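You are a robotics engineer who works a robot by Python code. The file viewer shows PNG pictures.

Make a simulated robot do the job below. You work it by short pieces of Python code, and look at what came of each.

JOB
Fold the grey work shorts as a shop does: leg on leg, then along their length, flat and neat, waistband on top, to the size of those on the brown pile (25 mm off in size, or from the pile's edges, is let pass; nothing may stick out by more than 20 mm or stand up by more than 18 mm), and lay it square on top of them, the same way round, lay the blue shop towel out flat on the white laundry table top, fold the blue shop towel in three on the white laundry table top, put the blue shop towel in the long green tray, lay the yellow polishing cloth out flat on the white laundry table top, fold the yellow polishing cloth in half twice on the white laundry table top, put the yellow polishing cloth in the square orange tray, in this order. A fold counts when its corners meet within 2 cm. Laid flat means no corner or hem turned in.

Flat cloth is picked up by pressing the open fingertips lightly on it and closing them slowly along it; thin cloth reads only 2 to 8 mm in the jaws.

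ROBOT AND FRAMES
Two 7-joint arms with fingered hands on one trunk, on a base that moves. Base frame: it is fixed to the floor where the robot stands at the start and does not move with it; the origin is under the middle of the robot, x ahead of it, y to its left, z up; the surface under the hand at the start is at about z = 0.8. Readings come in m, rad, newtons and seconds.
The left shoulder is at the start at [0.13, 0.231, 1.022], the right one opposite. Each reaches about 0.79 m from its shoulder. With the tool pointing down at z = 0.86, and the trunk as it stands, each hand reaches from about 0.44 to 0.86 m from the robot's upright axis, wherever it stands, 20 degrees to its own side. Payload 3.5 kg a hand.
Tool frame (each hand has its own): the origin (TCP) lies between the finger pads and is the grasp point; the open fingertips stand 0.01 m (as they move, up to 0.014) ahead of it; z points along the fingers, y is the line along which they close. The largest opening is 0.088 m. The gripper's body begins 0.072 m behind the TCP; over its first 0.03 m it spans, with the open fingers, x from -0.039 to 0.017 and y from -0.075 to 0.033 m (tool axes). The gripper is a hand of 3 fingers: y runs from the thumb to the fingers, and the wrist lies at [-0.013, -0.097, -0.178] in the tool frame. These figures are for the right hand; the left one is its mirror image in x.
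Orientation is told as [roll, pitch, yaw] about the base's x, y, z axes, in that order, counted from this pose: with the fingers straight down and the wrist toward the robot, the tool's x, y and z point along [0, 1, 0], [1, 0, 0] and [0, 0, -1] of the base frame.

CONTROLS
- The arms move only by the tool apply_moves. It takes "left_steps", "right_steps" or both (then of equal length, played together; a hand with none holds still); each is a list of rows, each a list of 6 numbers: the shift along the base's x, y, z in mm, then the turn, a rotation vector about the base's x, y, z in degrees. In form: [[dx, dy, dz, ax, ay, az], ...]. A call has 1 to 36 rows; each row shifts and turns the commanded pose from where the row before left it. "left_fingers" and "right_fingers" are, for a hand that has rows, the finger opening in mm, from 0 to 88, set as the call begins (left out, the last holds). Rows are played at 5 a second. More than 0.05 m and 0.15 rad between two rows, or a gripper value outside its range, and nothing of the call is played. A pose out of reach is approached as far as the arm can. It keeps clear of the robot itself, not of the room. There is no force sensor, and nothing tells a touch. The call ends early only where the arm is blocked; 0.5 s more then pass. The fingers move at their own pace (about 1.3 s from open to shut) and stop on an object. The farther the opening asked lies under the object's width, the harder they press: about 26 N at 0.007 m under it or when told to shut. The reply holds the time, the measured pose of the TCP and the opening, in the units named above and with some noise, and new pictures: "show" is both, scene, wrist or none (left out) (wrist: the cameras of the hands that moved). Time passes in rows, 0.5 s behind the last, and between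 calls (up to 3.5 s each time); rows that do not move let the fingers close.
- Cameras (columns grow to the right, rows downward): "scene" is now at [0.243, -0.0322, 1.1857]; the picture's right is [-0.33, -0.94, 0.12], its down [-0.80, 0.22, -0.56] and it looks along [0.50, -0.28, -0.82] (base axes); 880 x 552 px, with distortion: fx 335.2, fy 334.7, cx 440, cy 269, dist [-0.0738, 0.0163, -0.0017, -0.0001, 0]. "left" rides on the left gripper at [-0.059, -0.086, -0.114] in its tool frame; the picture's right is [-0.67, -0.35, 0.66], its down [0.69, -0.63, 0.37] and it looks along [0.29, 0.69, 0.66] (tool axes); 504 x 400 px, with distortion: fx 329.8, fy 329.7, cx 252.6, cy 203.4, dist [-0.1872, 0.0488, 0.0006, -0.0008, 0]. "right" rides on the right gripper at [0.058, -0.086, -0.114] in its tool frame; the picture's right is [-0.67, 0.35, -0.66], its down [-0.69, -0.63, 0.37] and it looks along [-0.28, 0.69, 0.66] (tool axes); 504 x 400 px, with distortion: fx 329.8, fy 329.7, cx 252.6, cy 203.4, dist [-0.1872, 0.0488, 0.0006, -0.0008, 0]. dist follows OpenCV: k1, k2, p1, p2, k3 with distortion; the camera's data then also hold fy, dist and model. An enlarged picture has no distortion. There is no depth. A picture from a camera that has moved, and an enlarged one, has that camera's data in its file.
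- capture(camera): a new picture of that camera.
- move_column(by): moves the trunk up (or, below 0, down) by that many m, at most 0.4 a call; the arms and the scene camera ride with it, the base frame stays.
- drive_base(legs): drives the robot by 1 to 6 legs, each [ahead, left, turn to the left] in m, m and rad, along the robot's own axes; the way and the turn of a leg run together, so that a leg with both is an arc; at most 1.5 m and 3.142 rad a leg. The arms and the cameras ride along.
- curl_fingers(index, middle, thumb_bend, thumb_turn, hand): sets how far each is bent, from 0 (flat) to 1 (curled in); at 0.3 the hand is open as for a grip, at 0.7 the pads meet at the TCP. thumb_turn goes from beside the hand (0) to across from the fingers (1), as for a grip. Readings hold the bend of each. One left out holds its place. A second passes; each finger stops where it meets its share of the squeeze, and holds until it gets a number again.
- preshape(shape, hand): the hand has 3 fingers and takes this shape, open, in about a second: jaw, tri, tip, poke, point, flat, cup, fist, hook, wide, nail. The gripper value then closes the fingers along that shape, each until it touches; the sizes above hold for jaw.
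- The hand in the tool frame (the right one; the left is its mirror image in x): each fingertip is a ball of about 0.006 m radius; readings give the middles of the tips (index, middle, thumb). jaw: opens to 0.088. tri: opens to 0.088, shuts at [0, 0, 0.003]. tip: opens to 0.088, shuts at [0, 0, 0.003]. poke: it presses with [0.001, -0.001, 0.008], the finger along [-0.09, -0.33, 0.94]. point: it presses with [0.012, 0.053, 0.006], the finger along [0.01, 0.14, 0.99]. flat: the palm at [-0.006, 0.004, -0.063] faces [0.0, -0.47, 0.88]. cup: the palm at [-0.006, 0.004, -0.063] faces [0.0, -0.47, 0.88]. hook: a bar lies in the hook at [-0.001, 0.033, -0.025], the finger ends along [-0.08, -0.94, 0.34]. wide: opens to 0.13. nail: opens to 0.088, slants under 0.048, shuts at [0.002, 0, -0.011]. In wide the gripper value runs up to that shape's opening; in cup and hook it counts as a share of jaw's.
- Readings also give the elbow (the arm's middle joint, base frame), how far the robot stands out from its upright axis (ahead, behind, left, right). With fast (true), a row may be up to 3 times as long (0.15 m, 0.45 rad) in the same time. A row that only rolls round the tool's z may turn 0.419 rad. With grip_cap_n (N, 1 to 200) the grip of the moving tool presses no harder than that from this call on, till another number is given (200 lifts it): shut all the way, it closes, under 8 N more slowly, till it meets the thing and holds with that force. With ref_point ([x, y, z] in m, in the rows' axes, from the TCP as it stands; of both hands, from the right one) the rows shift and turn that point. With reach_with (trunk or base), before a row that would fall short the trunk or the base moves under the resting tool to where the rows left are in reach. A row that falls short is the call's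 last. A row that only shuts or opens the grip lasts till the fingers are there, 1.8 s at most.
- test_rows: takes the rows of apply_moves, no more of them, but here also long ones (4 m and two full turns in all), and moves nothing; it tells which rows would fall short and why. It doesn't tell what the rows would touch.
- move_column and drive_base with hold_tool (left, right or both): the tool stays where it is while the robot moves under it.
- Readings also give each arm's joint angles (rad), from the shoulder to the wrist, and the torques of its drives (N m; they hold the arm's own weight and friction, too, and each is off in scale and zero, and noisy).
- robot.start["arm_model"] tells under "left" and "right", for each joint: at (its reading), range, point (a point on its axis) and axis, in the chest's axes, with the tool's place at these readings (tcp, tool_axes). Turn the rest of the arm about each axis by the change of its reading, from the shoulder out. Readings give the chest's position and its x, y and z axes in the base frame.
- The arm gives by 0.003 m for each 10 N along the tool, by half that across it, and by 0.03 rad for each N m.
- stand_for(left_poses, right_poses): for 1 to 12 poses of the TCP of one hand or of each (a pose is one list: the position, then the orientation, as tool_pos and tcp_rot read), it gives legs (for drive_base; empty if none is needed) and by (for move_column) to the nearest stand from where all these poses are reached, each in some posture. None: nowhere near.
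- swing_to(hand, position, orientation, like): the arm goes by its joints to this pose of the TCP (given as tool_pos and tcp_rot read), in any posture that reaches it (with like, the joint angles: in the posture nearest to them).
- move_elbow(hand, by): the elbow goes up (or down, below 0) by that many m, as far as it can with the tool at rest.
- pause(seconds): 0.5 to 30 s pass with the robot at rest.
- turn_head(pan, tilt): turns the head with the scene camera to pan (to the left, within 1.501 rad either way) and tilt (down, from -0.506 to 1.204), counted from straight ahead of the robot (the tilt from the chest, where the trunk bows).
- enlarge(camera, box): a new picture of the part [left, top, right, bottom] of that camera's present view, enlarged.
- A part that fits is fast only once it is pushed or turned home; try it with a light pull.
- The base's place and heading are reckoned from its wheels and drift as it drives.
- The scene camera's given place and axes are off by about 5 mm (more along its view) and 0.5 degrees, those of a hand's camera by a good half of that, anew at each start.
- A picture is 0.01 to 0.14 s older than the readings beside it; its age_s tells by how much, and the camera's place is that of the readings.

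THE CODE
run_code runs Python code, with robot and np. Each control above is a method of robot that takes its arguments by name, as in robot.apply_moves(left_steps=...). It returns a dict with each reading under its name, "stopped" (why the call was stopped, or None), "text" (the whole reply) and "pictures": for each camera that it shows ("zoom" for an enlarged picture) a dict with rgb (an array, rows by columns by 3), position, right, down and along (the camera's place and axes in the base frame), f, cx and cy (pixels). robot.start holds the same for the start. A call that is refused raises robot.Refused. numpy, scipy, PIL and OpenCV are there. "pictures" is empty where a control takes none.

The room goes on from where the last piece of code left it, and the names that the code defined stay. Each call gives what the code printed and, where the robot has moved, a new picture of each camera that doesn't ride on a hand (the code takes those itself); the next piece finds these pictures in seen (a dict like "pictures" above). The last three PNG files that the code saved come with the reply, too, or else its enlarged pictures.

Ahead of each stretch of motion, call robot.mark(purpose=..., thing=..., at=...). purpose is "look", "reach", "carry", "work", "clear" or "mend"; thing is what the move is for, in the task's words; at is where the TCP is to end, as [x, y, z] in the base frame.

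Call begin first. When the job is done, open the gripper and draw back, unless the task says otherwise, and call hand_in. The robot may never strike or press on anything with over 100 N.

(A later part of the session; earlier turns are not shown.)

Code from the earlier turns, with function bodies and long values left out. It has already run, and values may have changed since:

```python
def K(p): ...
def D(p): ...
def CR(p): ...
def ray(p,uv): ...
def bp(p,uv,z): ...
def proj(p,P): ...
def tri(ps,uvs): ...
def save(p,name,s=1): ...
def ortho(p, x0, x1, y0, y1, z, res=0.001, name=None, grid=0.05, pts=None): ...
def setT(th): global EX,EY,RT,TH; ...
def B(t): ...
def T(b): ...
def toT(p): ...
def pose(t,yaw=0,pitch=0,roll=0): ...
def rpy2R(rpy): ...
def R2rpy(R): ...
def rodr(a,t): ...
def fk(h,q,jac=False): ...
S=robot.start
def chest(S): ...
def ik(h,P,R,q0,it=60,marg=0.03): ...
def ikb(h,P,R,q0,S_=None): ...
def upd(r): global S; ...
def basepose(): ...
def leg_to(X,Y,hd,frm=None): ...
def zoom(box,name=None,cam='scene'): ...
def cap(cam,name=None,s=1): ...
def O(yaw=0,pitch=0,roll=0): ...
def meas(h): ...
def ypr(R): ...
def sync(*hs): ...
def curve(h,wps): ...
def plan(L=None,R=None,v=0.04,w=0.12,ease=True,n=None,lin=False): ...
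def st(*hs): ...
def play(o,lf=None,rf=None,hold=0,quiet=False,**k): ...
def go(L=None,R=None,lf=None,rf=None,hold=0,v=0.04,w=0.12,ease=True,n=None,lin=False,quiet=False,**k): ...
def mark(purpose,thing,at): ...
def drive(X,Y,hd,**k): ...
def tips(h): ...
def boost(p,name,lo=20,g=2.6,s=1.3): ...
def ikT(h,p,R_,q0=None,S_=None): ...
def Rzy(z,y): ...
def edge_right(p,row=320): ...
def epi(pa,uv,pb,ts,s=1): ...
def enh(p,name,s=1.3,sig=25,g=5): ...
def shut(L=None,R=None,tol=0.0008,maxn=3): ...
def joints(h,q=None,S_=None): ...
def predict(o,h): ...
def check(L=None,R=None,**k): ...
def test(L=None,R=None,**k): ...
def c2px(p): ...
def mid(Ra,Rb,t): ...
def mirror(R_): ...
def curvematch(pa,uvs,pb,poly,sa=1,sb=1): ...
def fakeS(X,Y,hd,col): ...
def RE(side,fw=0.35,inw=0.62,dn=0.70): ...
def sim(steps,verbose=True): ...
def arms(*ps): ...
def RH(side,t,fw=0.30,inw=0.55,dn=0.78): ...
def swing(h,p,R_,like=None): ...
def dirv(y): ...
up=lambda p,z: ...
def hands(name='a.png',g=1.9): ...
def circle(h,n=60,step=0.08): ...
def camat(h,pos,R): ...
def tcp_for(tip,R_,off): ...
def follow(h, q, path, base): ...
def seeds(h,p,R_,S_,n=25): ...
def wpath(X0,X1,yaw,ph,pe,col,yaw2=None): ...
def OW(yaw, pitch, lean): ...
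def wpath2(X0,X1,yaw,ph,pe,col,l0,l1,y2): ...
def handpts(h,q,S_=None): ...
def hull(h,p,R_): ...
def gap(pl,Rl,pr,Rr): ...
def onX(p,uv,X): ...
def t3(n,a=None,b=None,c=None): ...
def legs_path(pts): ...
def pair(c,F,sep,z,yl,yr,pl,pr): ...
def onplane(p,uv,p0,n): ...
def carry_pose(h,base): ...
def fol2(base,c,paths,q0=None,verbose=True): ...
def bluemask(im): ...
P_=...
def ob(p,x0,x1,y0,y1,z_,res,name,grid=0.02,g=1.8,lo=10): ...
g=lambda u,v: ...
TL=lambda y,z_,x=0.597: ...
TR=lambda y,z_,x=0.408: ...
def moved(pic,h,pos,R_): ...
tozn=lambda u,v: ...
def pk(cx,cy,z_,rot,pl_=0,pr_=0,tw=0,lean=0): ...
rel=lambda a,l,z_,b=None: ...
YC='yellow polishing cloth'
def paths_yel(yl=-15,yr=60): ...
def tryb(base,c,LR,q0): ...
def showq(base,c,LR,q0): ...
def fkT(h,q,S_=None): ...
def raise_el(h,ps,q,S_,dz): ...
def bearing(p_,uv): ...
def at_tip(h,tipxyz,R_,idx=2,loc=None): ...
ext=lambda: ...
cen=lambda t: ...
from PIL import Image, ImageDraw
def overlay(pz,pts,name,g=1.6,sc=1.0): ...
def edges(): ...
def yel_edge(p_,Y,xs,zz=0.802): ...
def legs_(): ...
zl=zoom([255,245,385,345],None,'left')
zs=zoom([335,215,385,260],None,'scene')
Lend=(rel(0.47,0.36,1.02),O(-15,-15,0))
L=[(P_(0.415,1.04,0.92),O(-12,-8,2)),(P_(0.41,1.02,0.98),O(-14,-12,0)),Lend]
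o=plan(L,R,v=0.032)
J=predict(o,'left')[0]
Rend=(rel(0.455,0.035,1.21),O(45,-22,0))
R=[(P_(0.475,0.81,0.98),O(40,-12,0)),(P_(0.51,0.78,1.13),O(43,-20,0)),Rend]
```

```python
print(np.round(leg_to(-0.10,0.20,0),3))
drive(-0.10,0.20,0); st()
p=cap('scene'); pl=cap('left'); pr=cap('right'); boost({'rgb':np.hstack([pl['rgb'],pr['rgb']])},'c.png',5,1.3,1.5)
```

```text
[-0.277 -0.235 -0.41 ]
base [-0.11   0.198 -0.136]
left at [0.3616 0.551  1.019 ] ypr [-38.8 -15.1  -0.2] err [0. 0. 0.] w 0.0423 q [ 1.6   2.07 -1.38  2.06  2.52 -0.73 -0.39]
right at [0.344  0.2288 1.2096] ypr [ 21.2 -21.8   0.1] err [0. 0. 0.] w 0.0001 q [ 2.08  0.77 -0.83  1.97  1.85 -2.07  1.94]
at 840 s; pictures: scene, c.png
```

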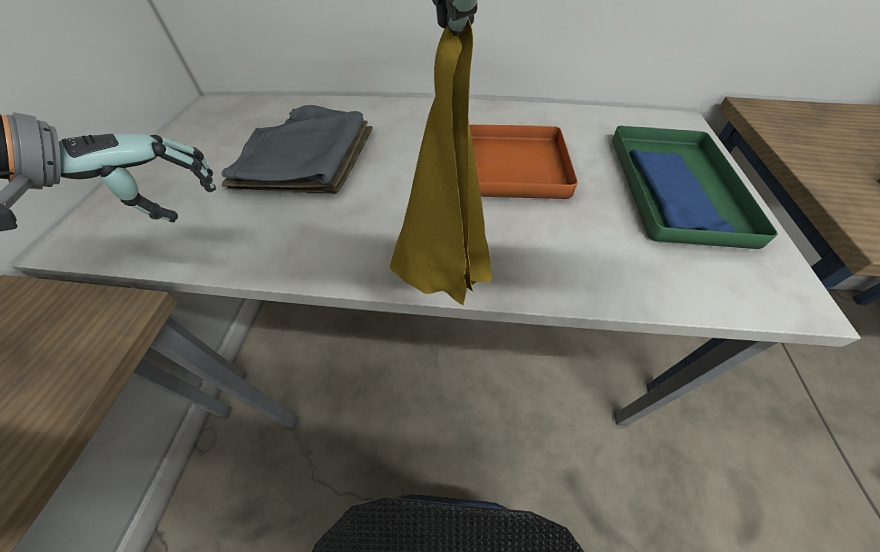

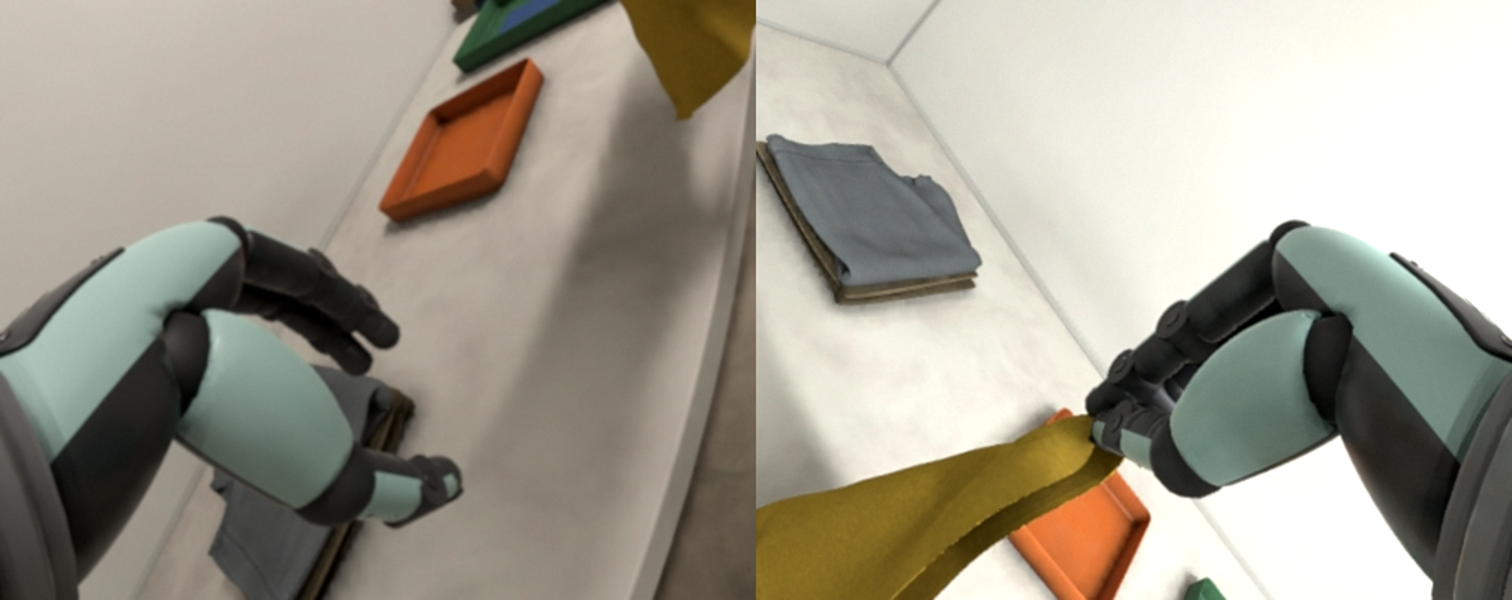

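```python
z1=zoom([380,200,520,330],None,'scene'); boost(z1,'a.png',5,1.7,1.3)
r=upd(robot.pause(seconds=2.0))
z2=zoom([380,200,520,330],None,'scene'); boost(z2,'b.png',5,1.7,1.3)
p=cap('scene'); ortho(p,0.25,0.95,-0.2,0.8,0.80,0.001,'c.png'); print(p['position'])
```

```text
[0.0813 0.2088 1.2763]
at 846 s; pictures: scene, a.png, b.png, c.png
```

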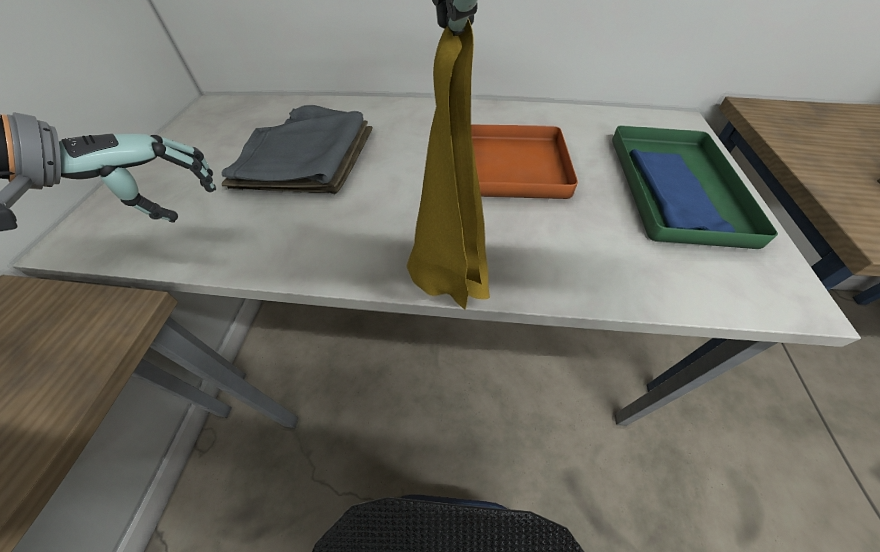

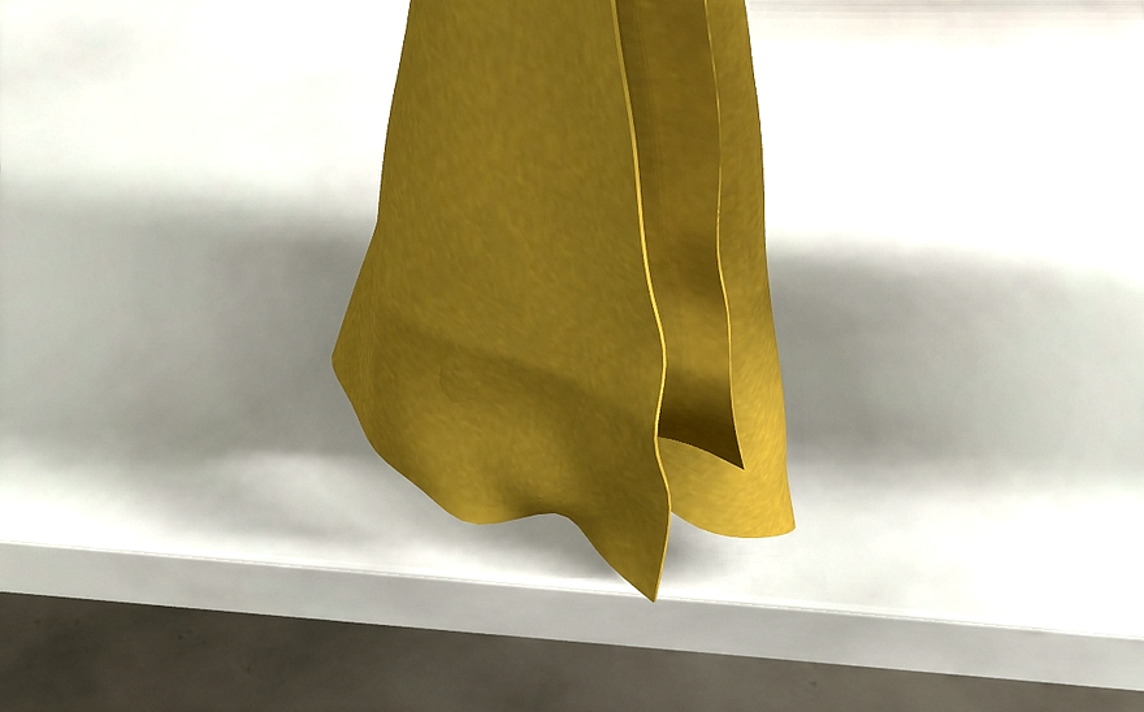

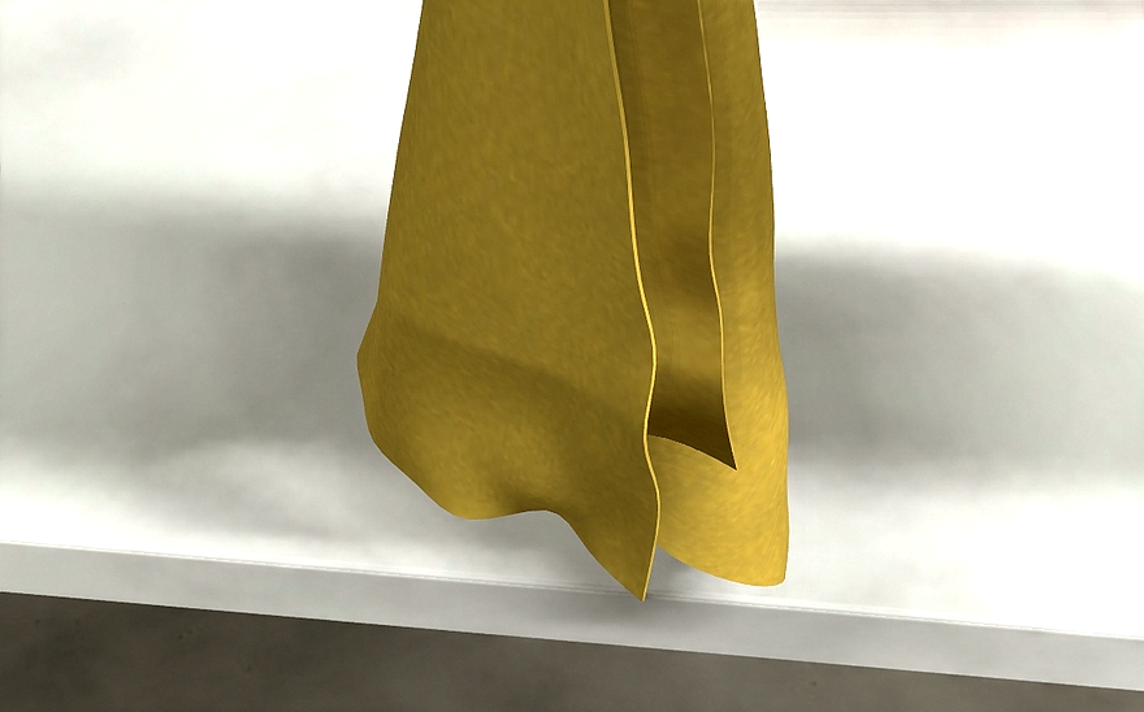

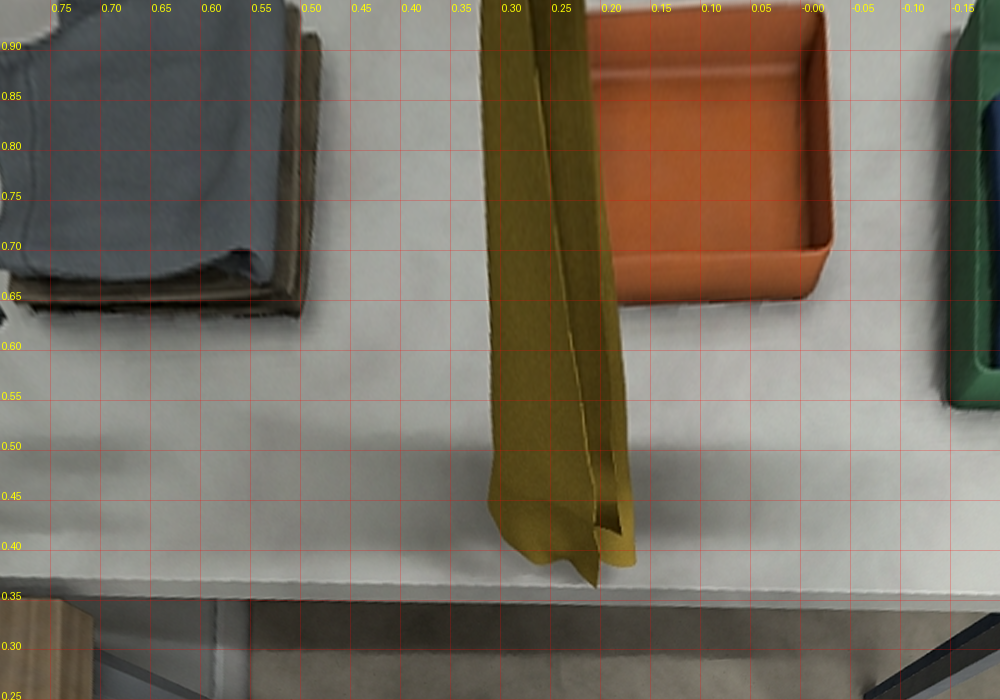

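```python
mark('mend',YC,P_(0.41,-0.03,0.9))
R=[(P_(0.40,0.315,1.205),O(20,-22,0)),(P_(0.415,0.27,1.14),O(20,-21,0)),(P_(0.415,0.17,1.05),O(24,-20,0)),(P_(0.415,0.06,0.965),O(30,-18,0)),(P_(0.415,-0.04,0.905),O(35,-16,0))]
ok=check(R=R,v=0.03)
if ok: go(R=R,v=0.03)
p=cap('scene'); z2=zoom([330,200,640,370],None,'scene'); boost(z2,'a.png',5,1.5,1.4)
pl=cap('left'); pr=cap('right'); boost({'rgb':np.hstack([pl['rgb'],pr['rgb']])},'c.png',5,1.3,1.5)
```

```text
right model ok True min elbow [ 0.153 -0.283  1.037] min wrist z 1.016 q_end [ 0.76  1.44 -0.57  2.1   1.41 -0.77  0.53]
21 rows: every row is in reach
right at [ 0.4164 -0.0385  0.9043] ypr [ 34.7 -15.8   0.1] err [ 1.4  1.5 -0.7] w 0.0001 q [ 0.79  1.46 -0.6   2.11  1.4  -0.77  0.56]
at 852 s; pictures: scene, a.png, c.png
```

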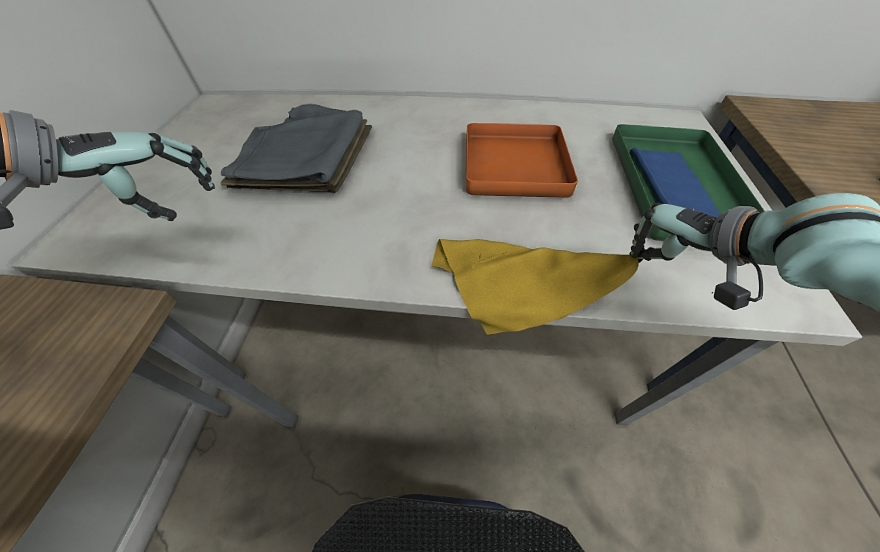

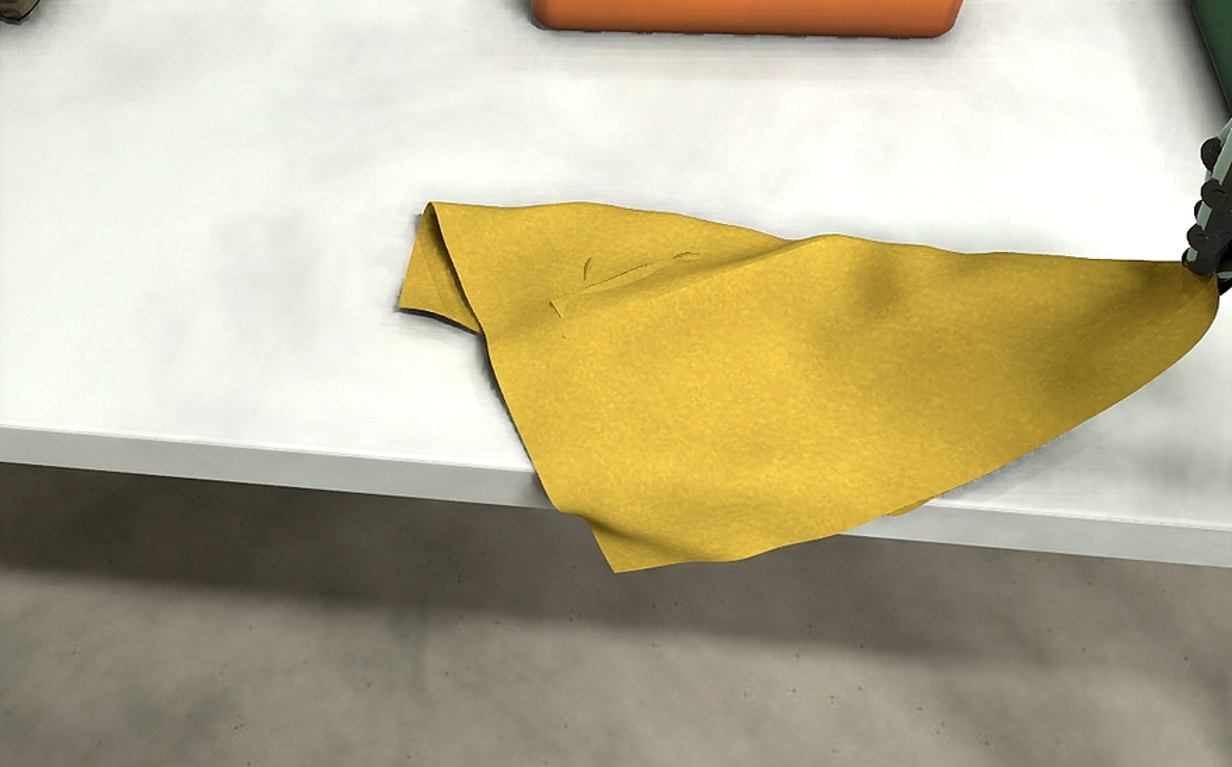

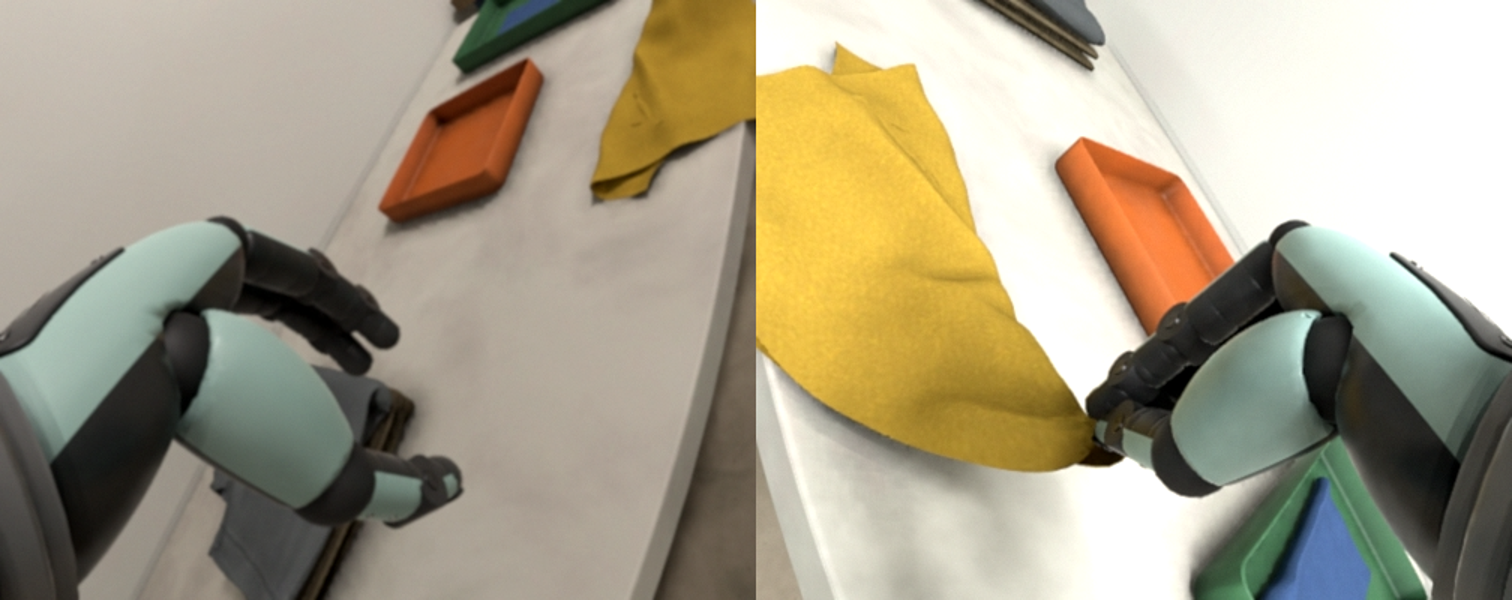

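```python
uvc=np.array([615,573])/1.4
for zz in (0.80,0.79,0.78,0.77): print(zz,bp(z2,uvc,zz).round(4))
print('edge',[bp(z2,np.array(u)/1.4,0.80).round(4) for u in [(200,442),(520,469),(940,502)]])
print('hems',[bp(z2,np.array(u)/1.4,0.802).round(4) for u in [(530,460),(490,360),(900,512),(760,555)]])
Rl=O(-48,-45,0)
L=[(P_(0.33,0.36,0.90),O(-44,-32,0)),(P_(0.295,0.215,0.825),Rl)]
L2=L+[(P_(0.335,0.165,0.79),Rl)]
print(check(L2)); o=plan(L2); print(predict(o,'left')[0][-1].round(2),predict(o,'left')[0][-3].round(2))
```

```text
0.8 [0.3181 0.166  0.8   ]
0.79 [0.323  0.1652 0.79  ]
0.78 [0.328  0.1643 0.78  ]
0.77 [0.333  0.1634 0.77  ]
edge [array([0.3653, 0.3439, 0.8   ]), array([0.3628, 0.2061, 0.8   ]), array([0.3608, 0.0336, 0.8   ])]
hems [array([0.3663, 0.2022, 0.802 ]), array([0.4166, 0.2223, 0.802 ]), array([0.3537, 0.0511, 0.802 ]), array([0.3296, 0.1087, 0.802 ])]
left model ok True min elbow [0.118 0.588 0.856] min wrist z 0.84 q_end [ 0.65  0.68 -1.05  2.06 -0.35 -0.57  1.35]
13 rows: every row is in reach
False
[[-0.04  0.37  1.08]
 [-0.02  0.44  1.08]
 [ 0.02  0.49  1.01]
 [ 0.12  0.59  0.86]
 [ 0.16  0.5   0.84]
 [ 0.21  0.32  0.85]
 [ 0.25  0.28  0.84]] [[-0.04  0.37  1.08]
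 [-0.02  0.44  1.08]
 [ 0.01  0.5   1.02]
 [ 0.09  0.63  0.88]
 [ 0.13  0.54  0.86]
 [ 0.18  0.36  0.87]
 [ 0.21  0.32  0.87]]
at 852 s; pictures: scene
```

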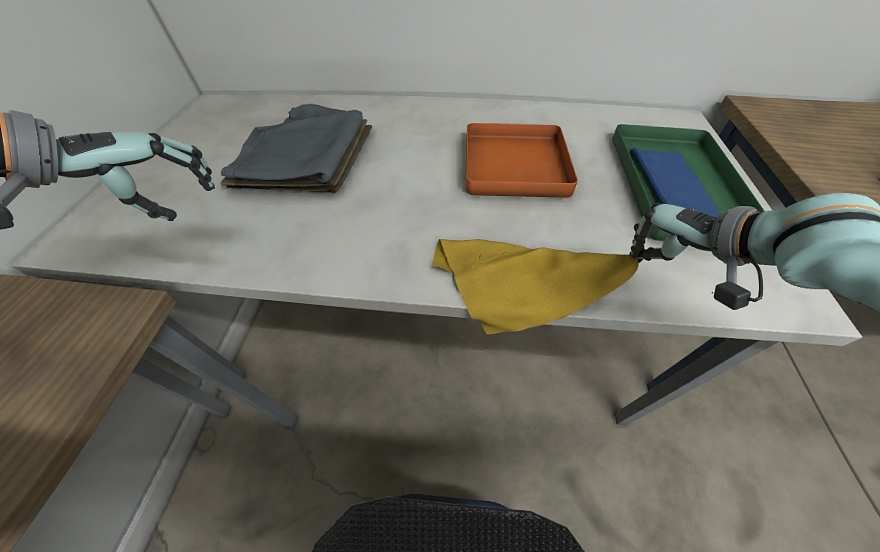

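```python
def clr(L=None,R=None,**k):
    o=plan(L,R,**k); out={}
    for h in o:
        J=predict(o,h)[0]; m=9
        for j in J:
            P=np.vstack([np.linspace(j[3],j[5],6),j[6]])
            dw=np.sqrt(np.maximum(0,0.365-P[:,0])**2+np.maximum(0,P[:,2]-0.80)**2)
            dv=np.sqrt(np.maximum(0,P[:,0]-0.355)**2+np.maximum(0,0.725-P[:,1])**2+np.maximum(0,P[:,2]-0.80)**2)
            m=min(m,dw.min(),dv.min())
        out[h]=round(float(m),3)
    if len(o)==2: out['gap']=round(float(min(gap(a,b.as_matrix(),c,d.as_matrix()) for a,b,c,d in zip(o['left'][1],o['left'][2],o['right'][1],o['right'][2]))),3)
    print(out); return out
c_=clr(L)
mark('reach',YC,P_(0.335,0.165,0.79))
if c_['left']>0.085: go(L,lf=36)
pl=cap('left'); uv=proj(pl,P_(0.325,0.165,0.785)); print(uv)
zl=zoom([uv[0]-90,uv[1]-80,uv[0]+90,uv[1]+80],None,'left'); overlay(zl,tips('left'),'a.png',1.7,1.6)
z3=zoom([410,280,560,380],None,'scene'); overlay(z3,tips('left'),'b.png',1.6,1.3)
```

```text
{'left': 0.12}
left at [0.2918 0.2135 0.8266] ypr [-48.1 -45.    0.2] err [-3.2 -1.5  1.6] w 0.0354 q [ 0.74  0.97 -1.21  2.35 -0.43 -0.77  1.66]
[339.7857 271.2592]
at 855 s; pictures: scene, a.png, b.png
```

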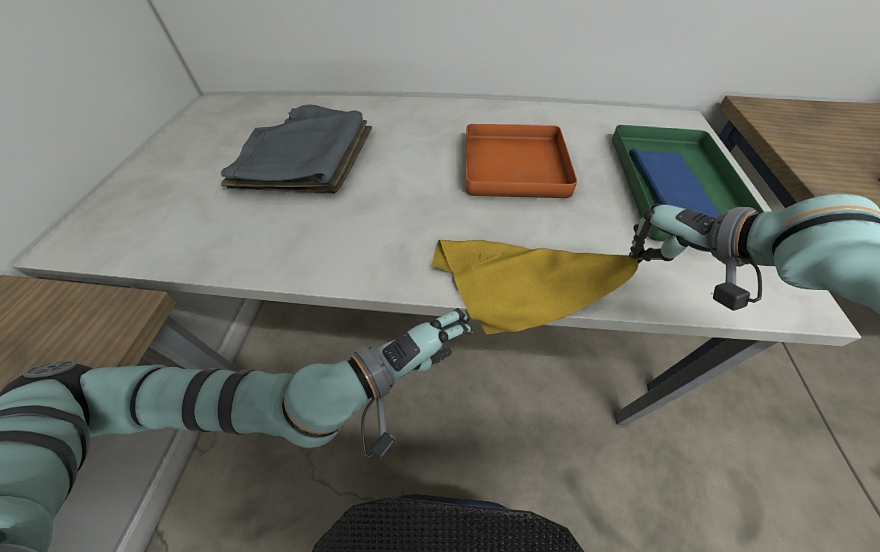

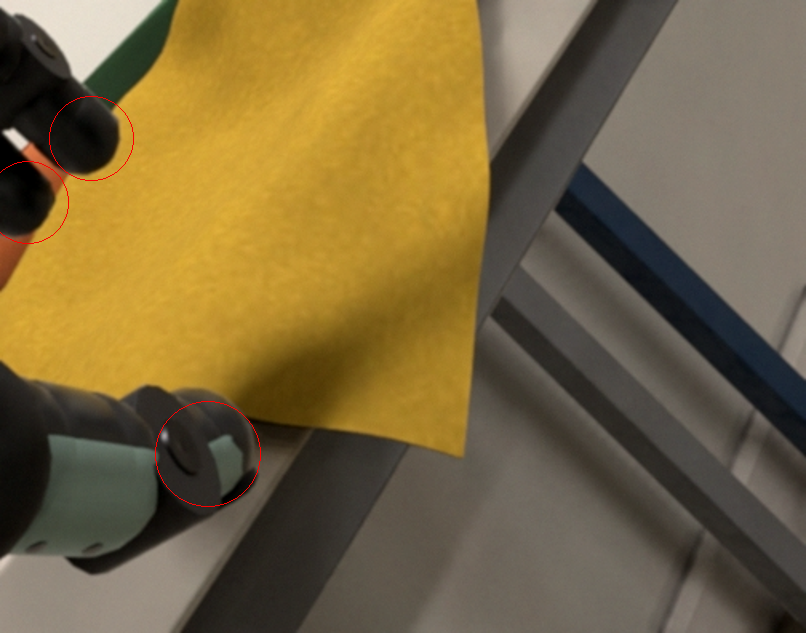

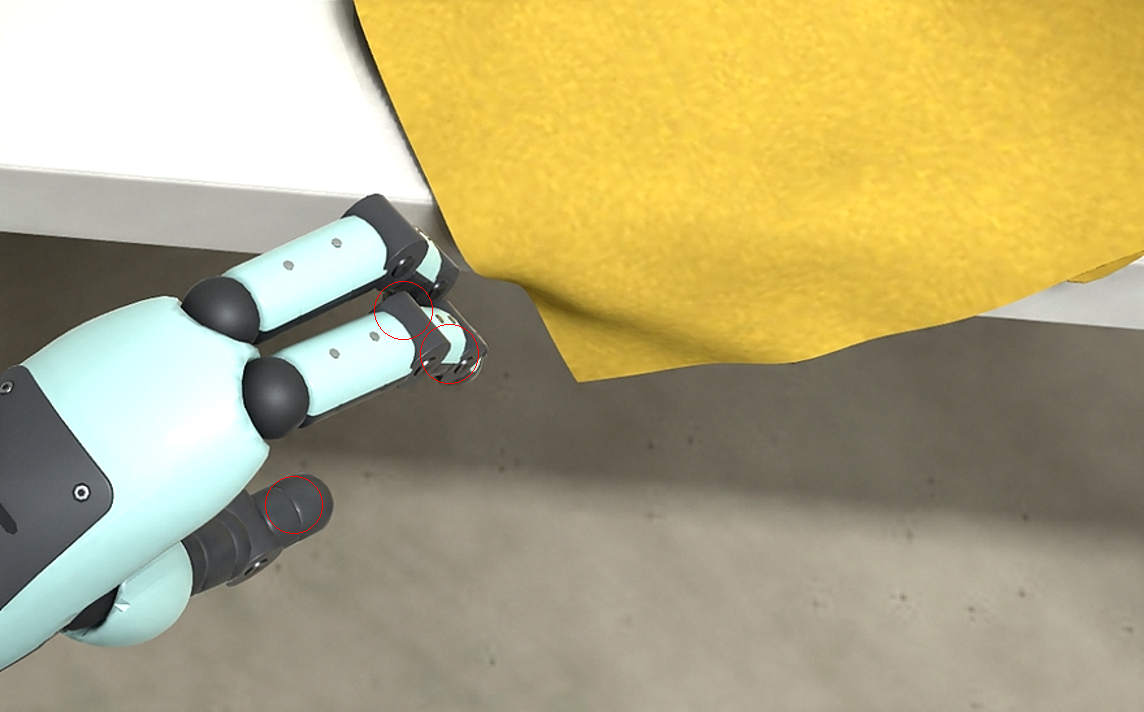

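```python
tip,e=tri([z3,zl],[np.array([579,381])/1.3,np.array([463+9,457+5])/1.6]); print(tip.round(4),e)
res=curvematch(z3,[(640,373),(700,365),(790,362)],zl,[(472,462),(478,380),(488,280),(499,195),(494,100),(488,5)],1.3,1.6)
res=curvematch(z3,[(555,340),(527,292)],zl,[(472,462),(420,447),(350,436),(260,422)],1.3,1.6)
print(zl['position'],S['left_fingertips'])
```

```text
[0.3474 0.1614 0.744 ] [1.9468232273649253, 2.036140886254376]
(640, 373) [0.346  0.1469 0.7528] err 0.1 [479. 370.]
(700, 365) [0.3462 0.1331 0.7587] err 0.2 [486. 298.]
(790, 362) [0.3438 0.1133 0.7686] err 0.7 [499. 195.]
(555, 340) [0.3516 0.1678 0.7558] err 0.8 [402. 444.]
(527, 292) [0.3571 0.1759 0.7693] err 0.8 [313. 430.]
[0.1539 0.2791 0.8498] [[-0.0041, 0.0247, 0.0041], [0.0094, 0.0238, 0.0034], [0.0007, -0.0246, 0.0016]]
at 855 s; pictures: none, as the robot has not moved
```

```python
mark('mend',YC,P_(0.53,-0.10,0.915))
R=[(P_(0.485,-0.055,0.905),O(40,-16,0)),(P_(0.535,-0.095,0.912),O(45,-16,0))]
if check(R=R,v=0.022): go(R=R,v=0.022)
z3=zoom([430,240,620,370],None,'scene'); overlay(z3,tips('left'),'b.png',1.5,1.3)
zl=zoom([230,130,450,330],None,'left'); overlay(zl,tips('left'),'a.png',1.6,1.6)
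```

```text
right model ok True min elbow [ 0.166 -0.27   1.025] min wrist z 1.016 q_end [ 1.05  1.16 -0.61  1.36  2.07 -1.04 -0.32]
8 rows: every row is in reach
right at [ 0.537  -0.0973  0.9125] ypr [ 44.8 -16.1   0.2] err [ 2.  -2.3  0.5] w 0.0001 q [ 1.04  1.16 -0.6   1.38  2.06 -1.04 -0.3 ]
at 857 s; pictures: scene, b.png, a.png
```

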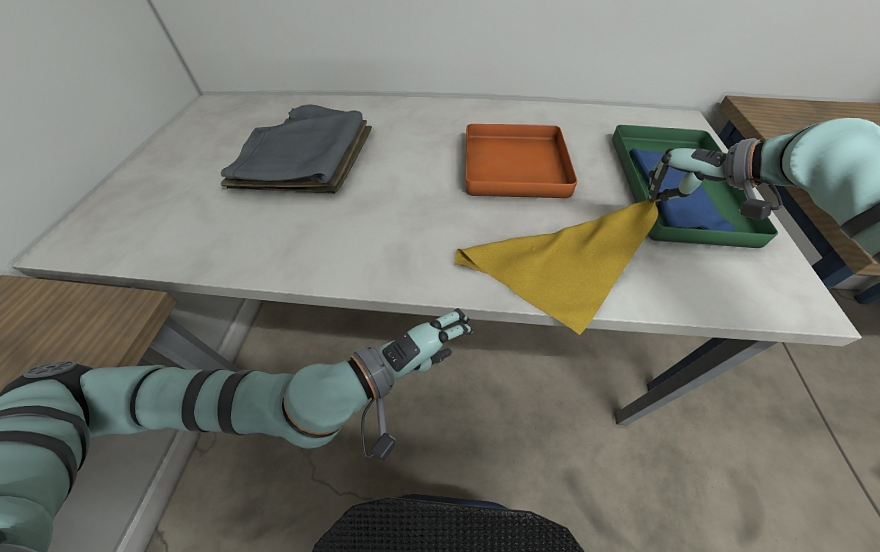

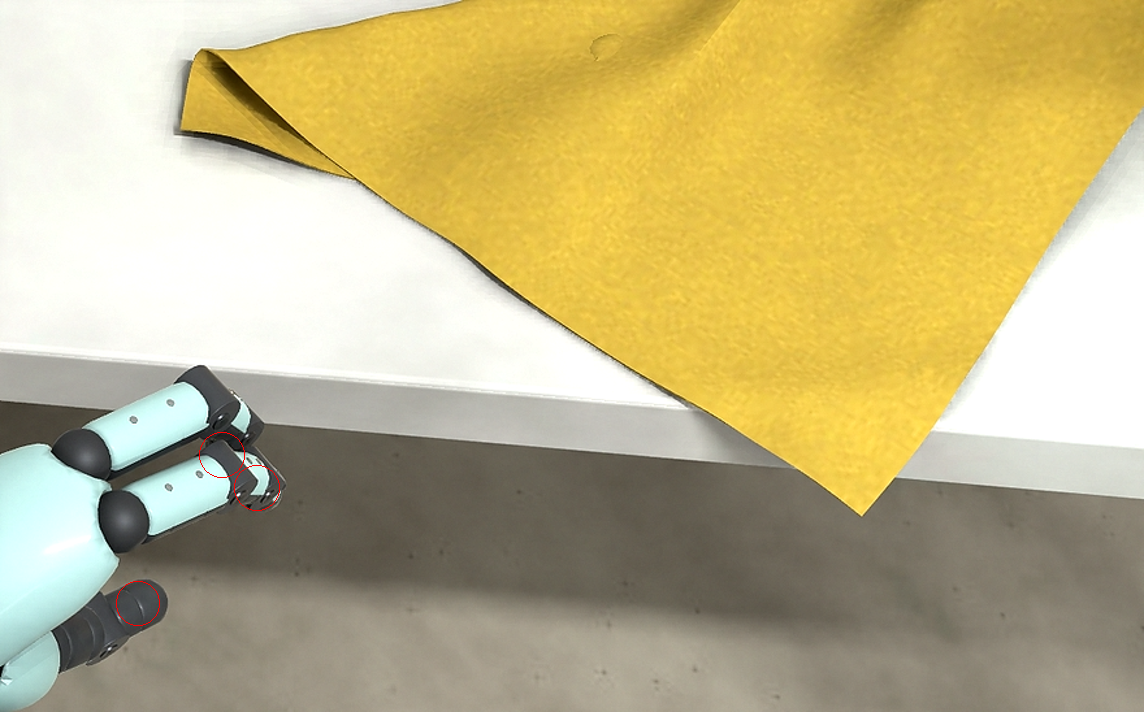

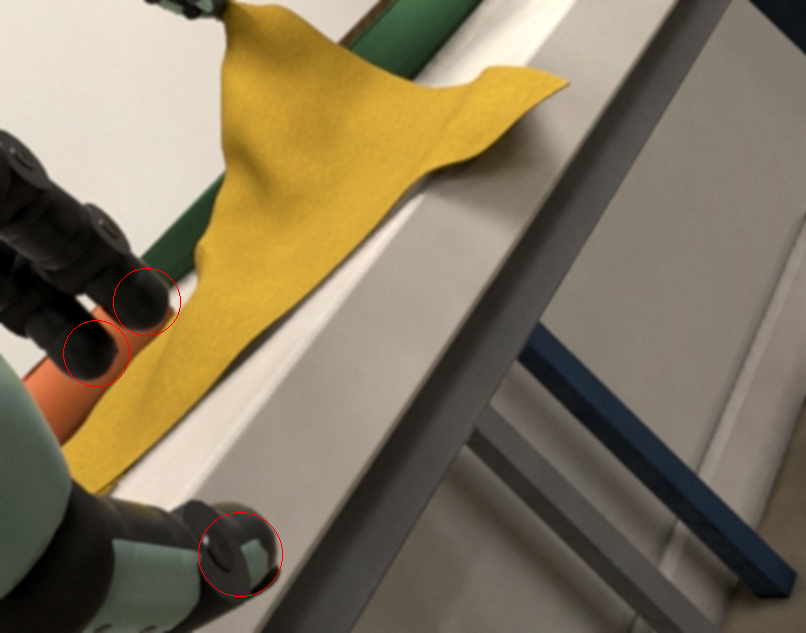

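```python
tip,e=tri([z3,zl],[np.array([863,516])/1.3,np.array([571+7,83+4])/1.6]); print(tip.round(4),e)
print('edge',[bp(z3,np.array(u)/1.3,0.80).round(4) for u in [(690,408),(935,432)]])
print('hems',[bp(z3,np.array(u)/1.3,0.802).round(4) for u in [(600,348),(1000,330)]])
Rl=O(-30,-45,0)
loc=np.array(S['left_fingertips'][2])
th=tip+0.015*dirv(-12)+[0,0,-0.011]
g1=at_tip('left',th,Rl); print(g1[0])
L=[(g1[0]+[-0.04,0.045,0.004],O(-38,-45,0)),(g1[0]+[-0.02,0.01,-0.002],Rl),g1]
print(check(L)); clr(L); o=plan(L); print(predict(o,'left')[0][-1].round(2))
```

```text
[0.3353 0.0163 0.7874] [1.1139849379022306, 0.904775584242188]
edge [array([0.36  , 0.0665, 0.8   ]), array([ 0.3576, -0.0044,  0.8   ])]
hems [array([0.3778, 0.0922, 0.802 ]), array([ 0.3938, -0.0296,  0.802 ])]
[0.3637 0.0044 0.7949]
left model ok True min elbow [0.151 0.405 0.832] min wrist z 0.843 q_end [ 0.88  0.06 -1.19  1.58 -0.38 -1.16  1.64]
7 rows: every row is in reach
False
{'left': 0.124}
[[-0.04  0.37  1.08]
 [-0.02  0.44  1.08]
 [ 0.03  0.43  1.01]
 [ 0.16  0.4   0.84]
 [ 0.18  0.3   0.83]
 [ 0.2   0.11  0.85]
 [ 0.25  0.09  0.84]]
at 857 s; pictures: scene
```

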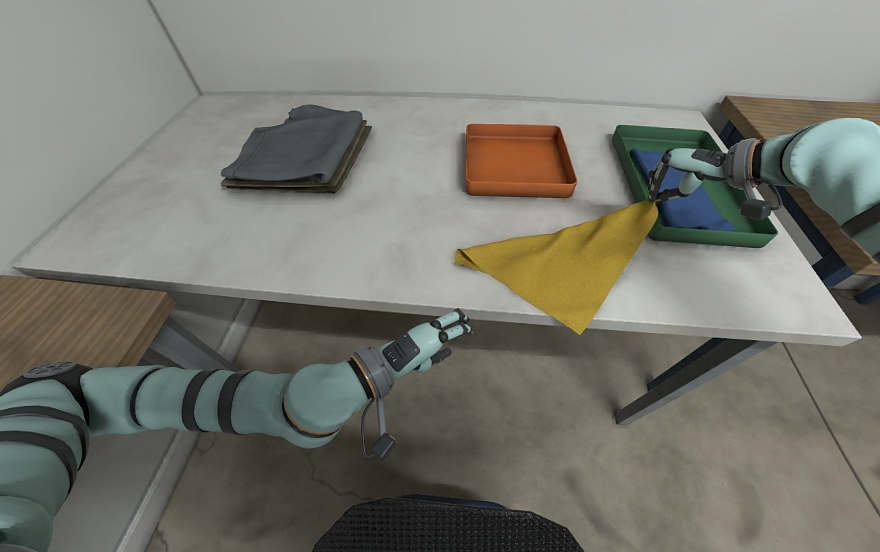

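```python
Rl=O(-16,-45,0)
g1=at_tip('left',P_(0.3455,0.018,0.7765),Rl); g2=at_tip('left',P_(0.3475,0.0185,0.802),Rl)
L=[(g1[0]+[-0.045,0.075,0.012],O(-30,-45,0)),(g1[0]+[-0.028,0.008,-0.001],Rl),g1]
print(check(L+[g2])); clr(L); o=plan(L); print(predict(o,'left')[0][-1].round(2))
r=test(L)
mark('reach',YC,g2[0])
if 'every row' in r['text']: go(L,v=[0.04,0.03,0.014])
z3=zoom([520,280,640,365],None,'scene'); overlay(z3,tips('left'),'b.png',1.5,1.2)
zl=zoom([170,170,400,380],None,'left'); overlay(zl,tips('left'),'a.png',1.6,1.6); print(tips('left').round(4))
```

```text
left model ok True min elbow [0.121 0.416 0.813] min wrist z 0.844 q_end [ 0.8  -0.09 -1.11  1.56 -0.43 -1.44  1.65]
8 rows: every row is in reach
False
{'left': 0.141}
[[-0.04  0.37  1.08]
 [-0.02  0.44  1.08]
 [ 0.02  0.42  1.  ]
 [ 0.13  0.36  0.83]
 [ 0.15  0.27  0.82]
 [ 0.18  0.08  0.85]
 [ 0.23  0.06  0.84]]
8 rows: every row is in reach
left at [0.3597 0.0117 0.7953] ypr [-16.2 -44.7   0.3] err [-1.3 -1.2  0.3] w 0.0354 q [ 0.87 -0.04 -1.23  1.52 -0.35 -1.53  1.82]
[[0.3782 0.002  0.8098]
 [0.3808 0.0153 0.8097]
 [0.3442 0.0169 0.7768]]
at 860 s; pictures: scene, b.png, a.png
```

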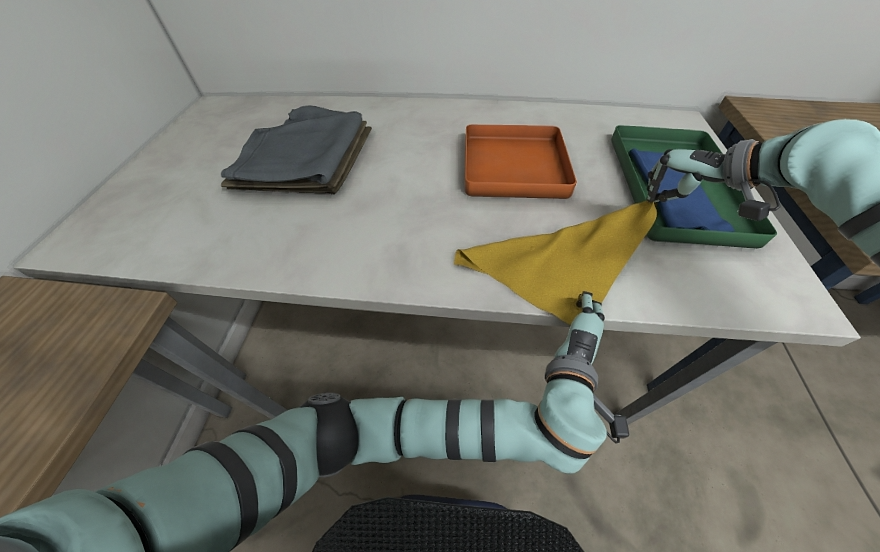

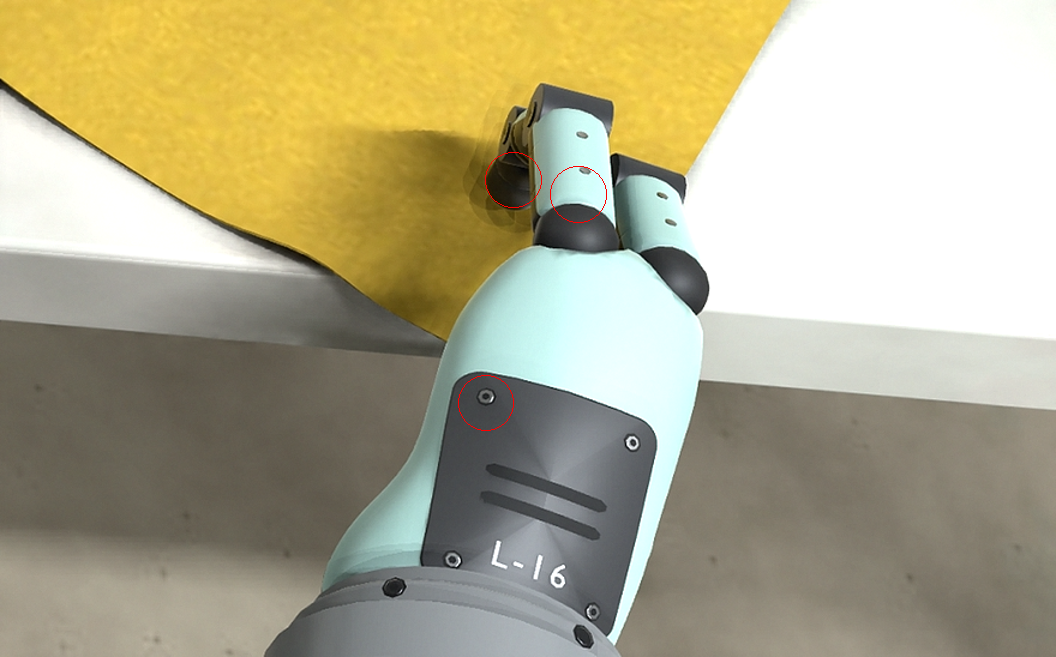

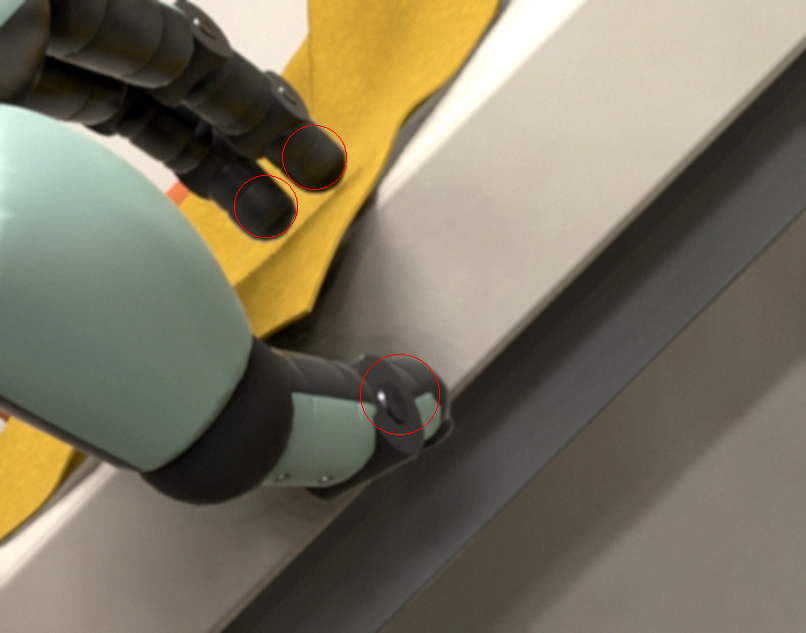

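```python
for Y in (0.012,0.016,0.02,0.024): print(Y,onplane(zl,np.array([311,313])/1.6,P_(0,Y,0),np.array([0,1.,0])).round(4))
g2=at_tip('left',P_(0.348,0.0195,0.80),Rl)
go([g2],n=3)
zl=zoom([170,170,400,380],None,'left'); overlay(zl,tips('left'),'a.png',1.6,1.6); print(tips('left').round(4))
```

```text
0.012 [0.3116 0.012  0.8001]
0.016 [0.335  0.016  0.7964]
0.02 [0.3583 0.02   0.7928]
0.024 [0.3817 0.024  0.7891]
left at [0.3621 0.012  0.8186] ypr [-16.4 -44.7   0.3] err [-1.3 -2.3  0.1] w 0.0354 q [ 0.92 -0.03 -1.23  1.58 -0.26 -1.6   1.82]
[[0.3806 0.0023 0.8331]
 [0.3833 0.0156 0.833 ]
 [0.3467 0.0173 0.8001]]
at 861 s; pictures: scene, a.png
```

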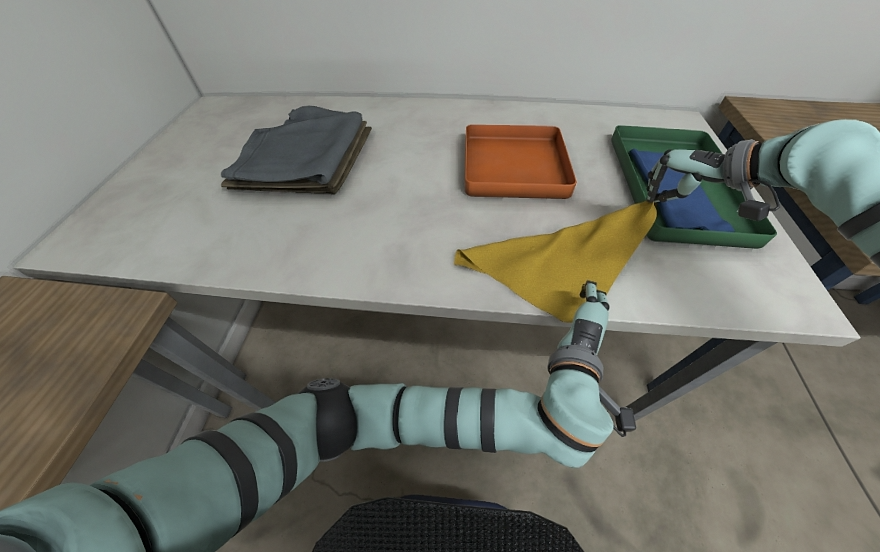

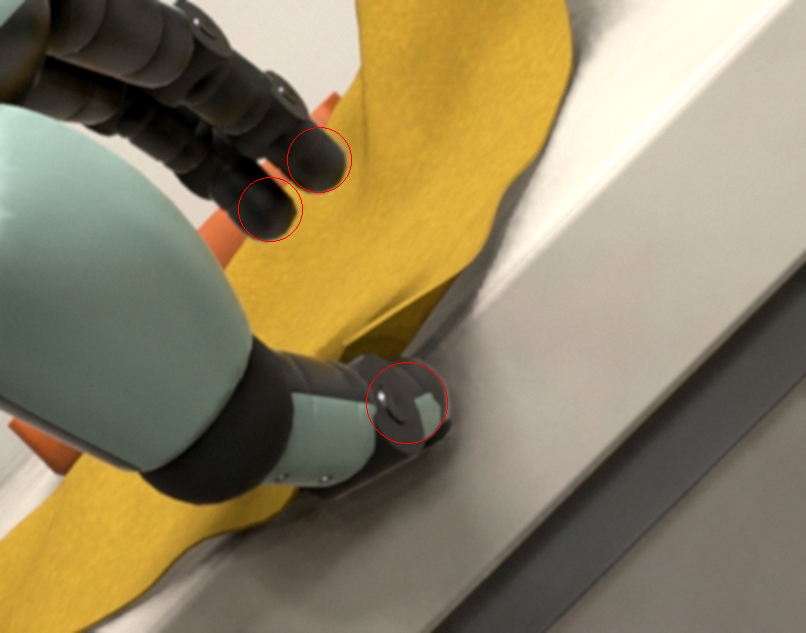

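```python
z3=zoom([530,270,630,345],None,'scene'); overlay(z3,tips('left'),'b.png',1.6,1.2)
pr=cap('right'); uv=proj(pr,P_(0.35,0.018,0.80)); print(uv); boost(pr,'c.png',5,1.4,1.5)
zl2=zoom([250,245,340,335],None,'left'); overlay(zl2,tips('left'),'a.png',2.3,1.6)
```

```text
[-10000. -10000.]
at 861 s; pictures: b.png, c.png, a.png
```

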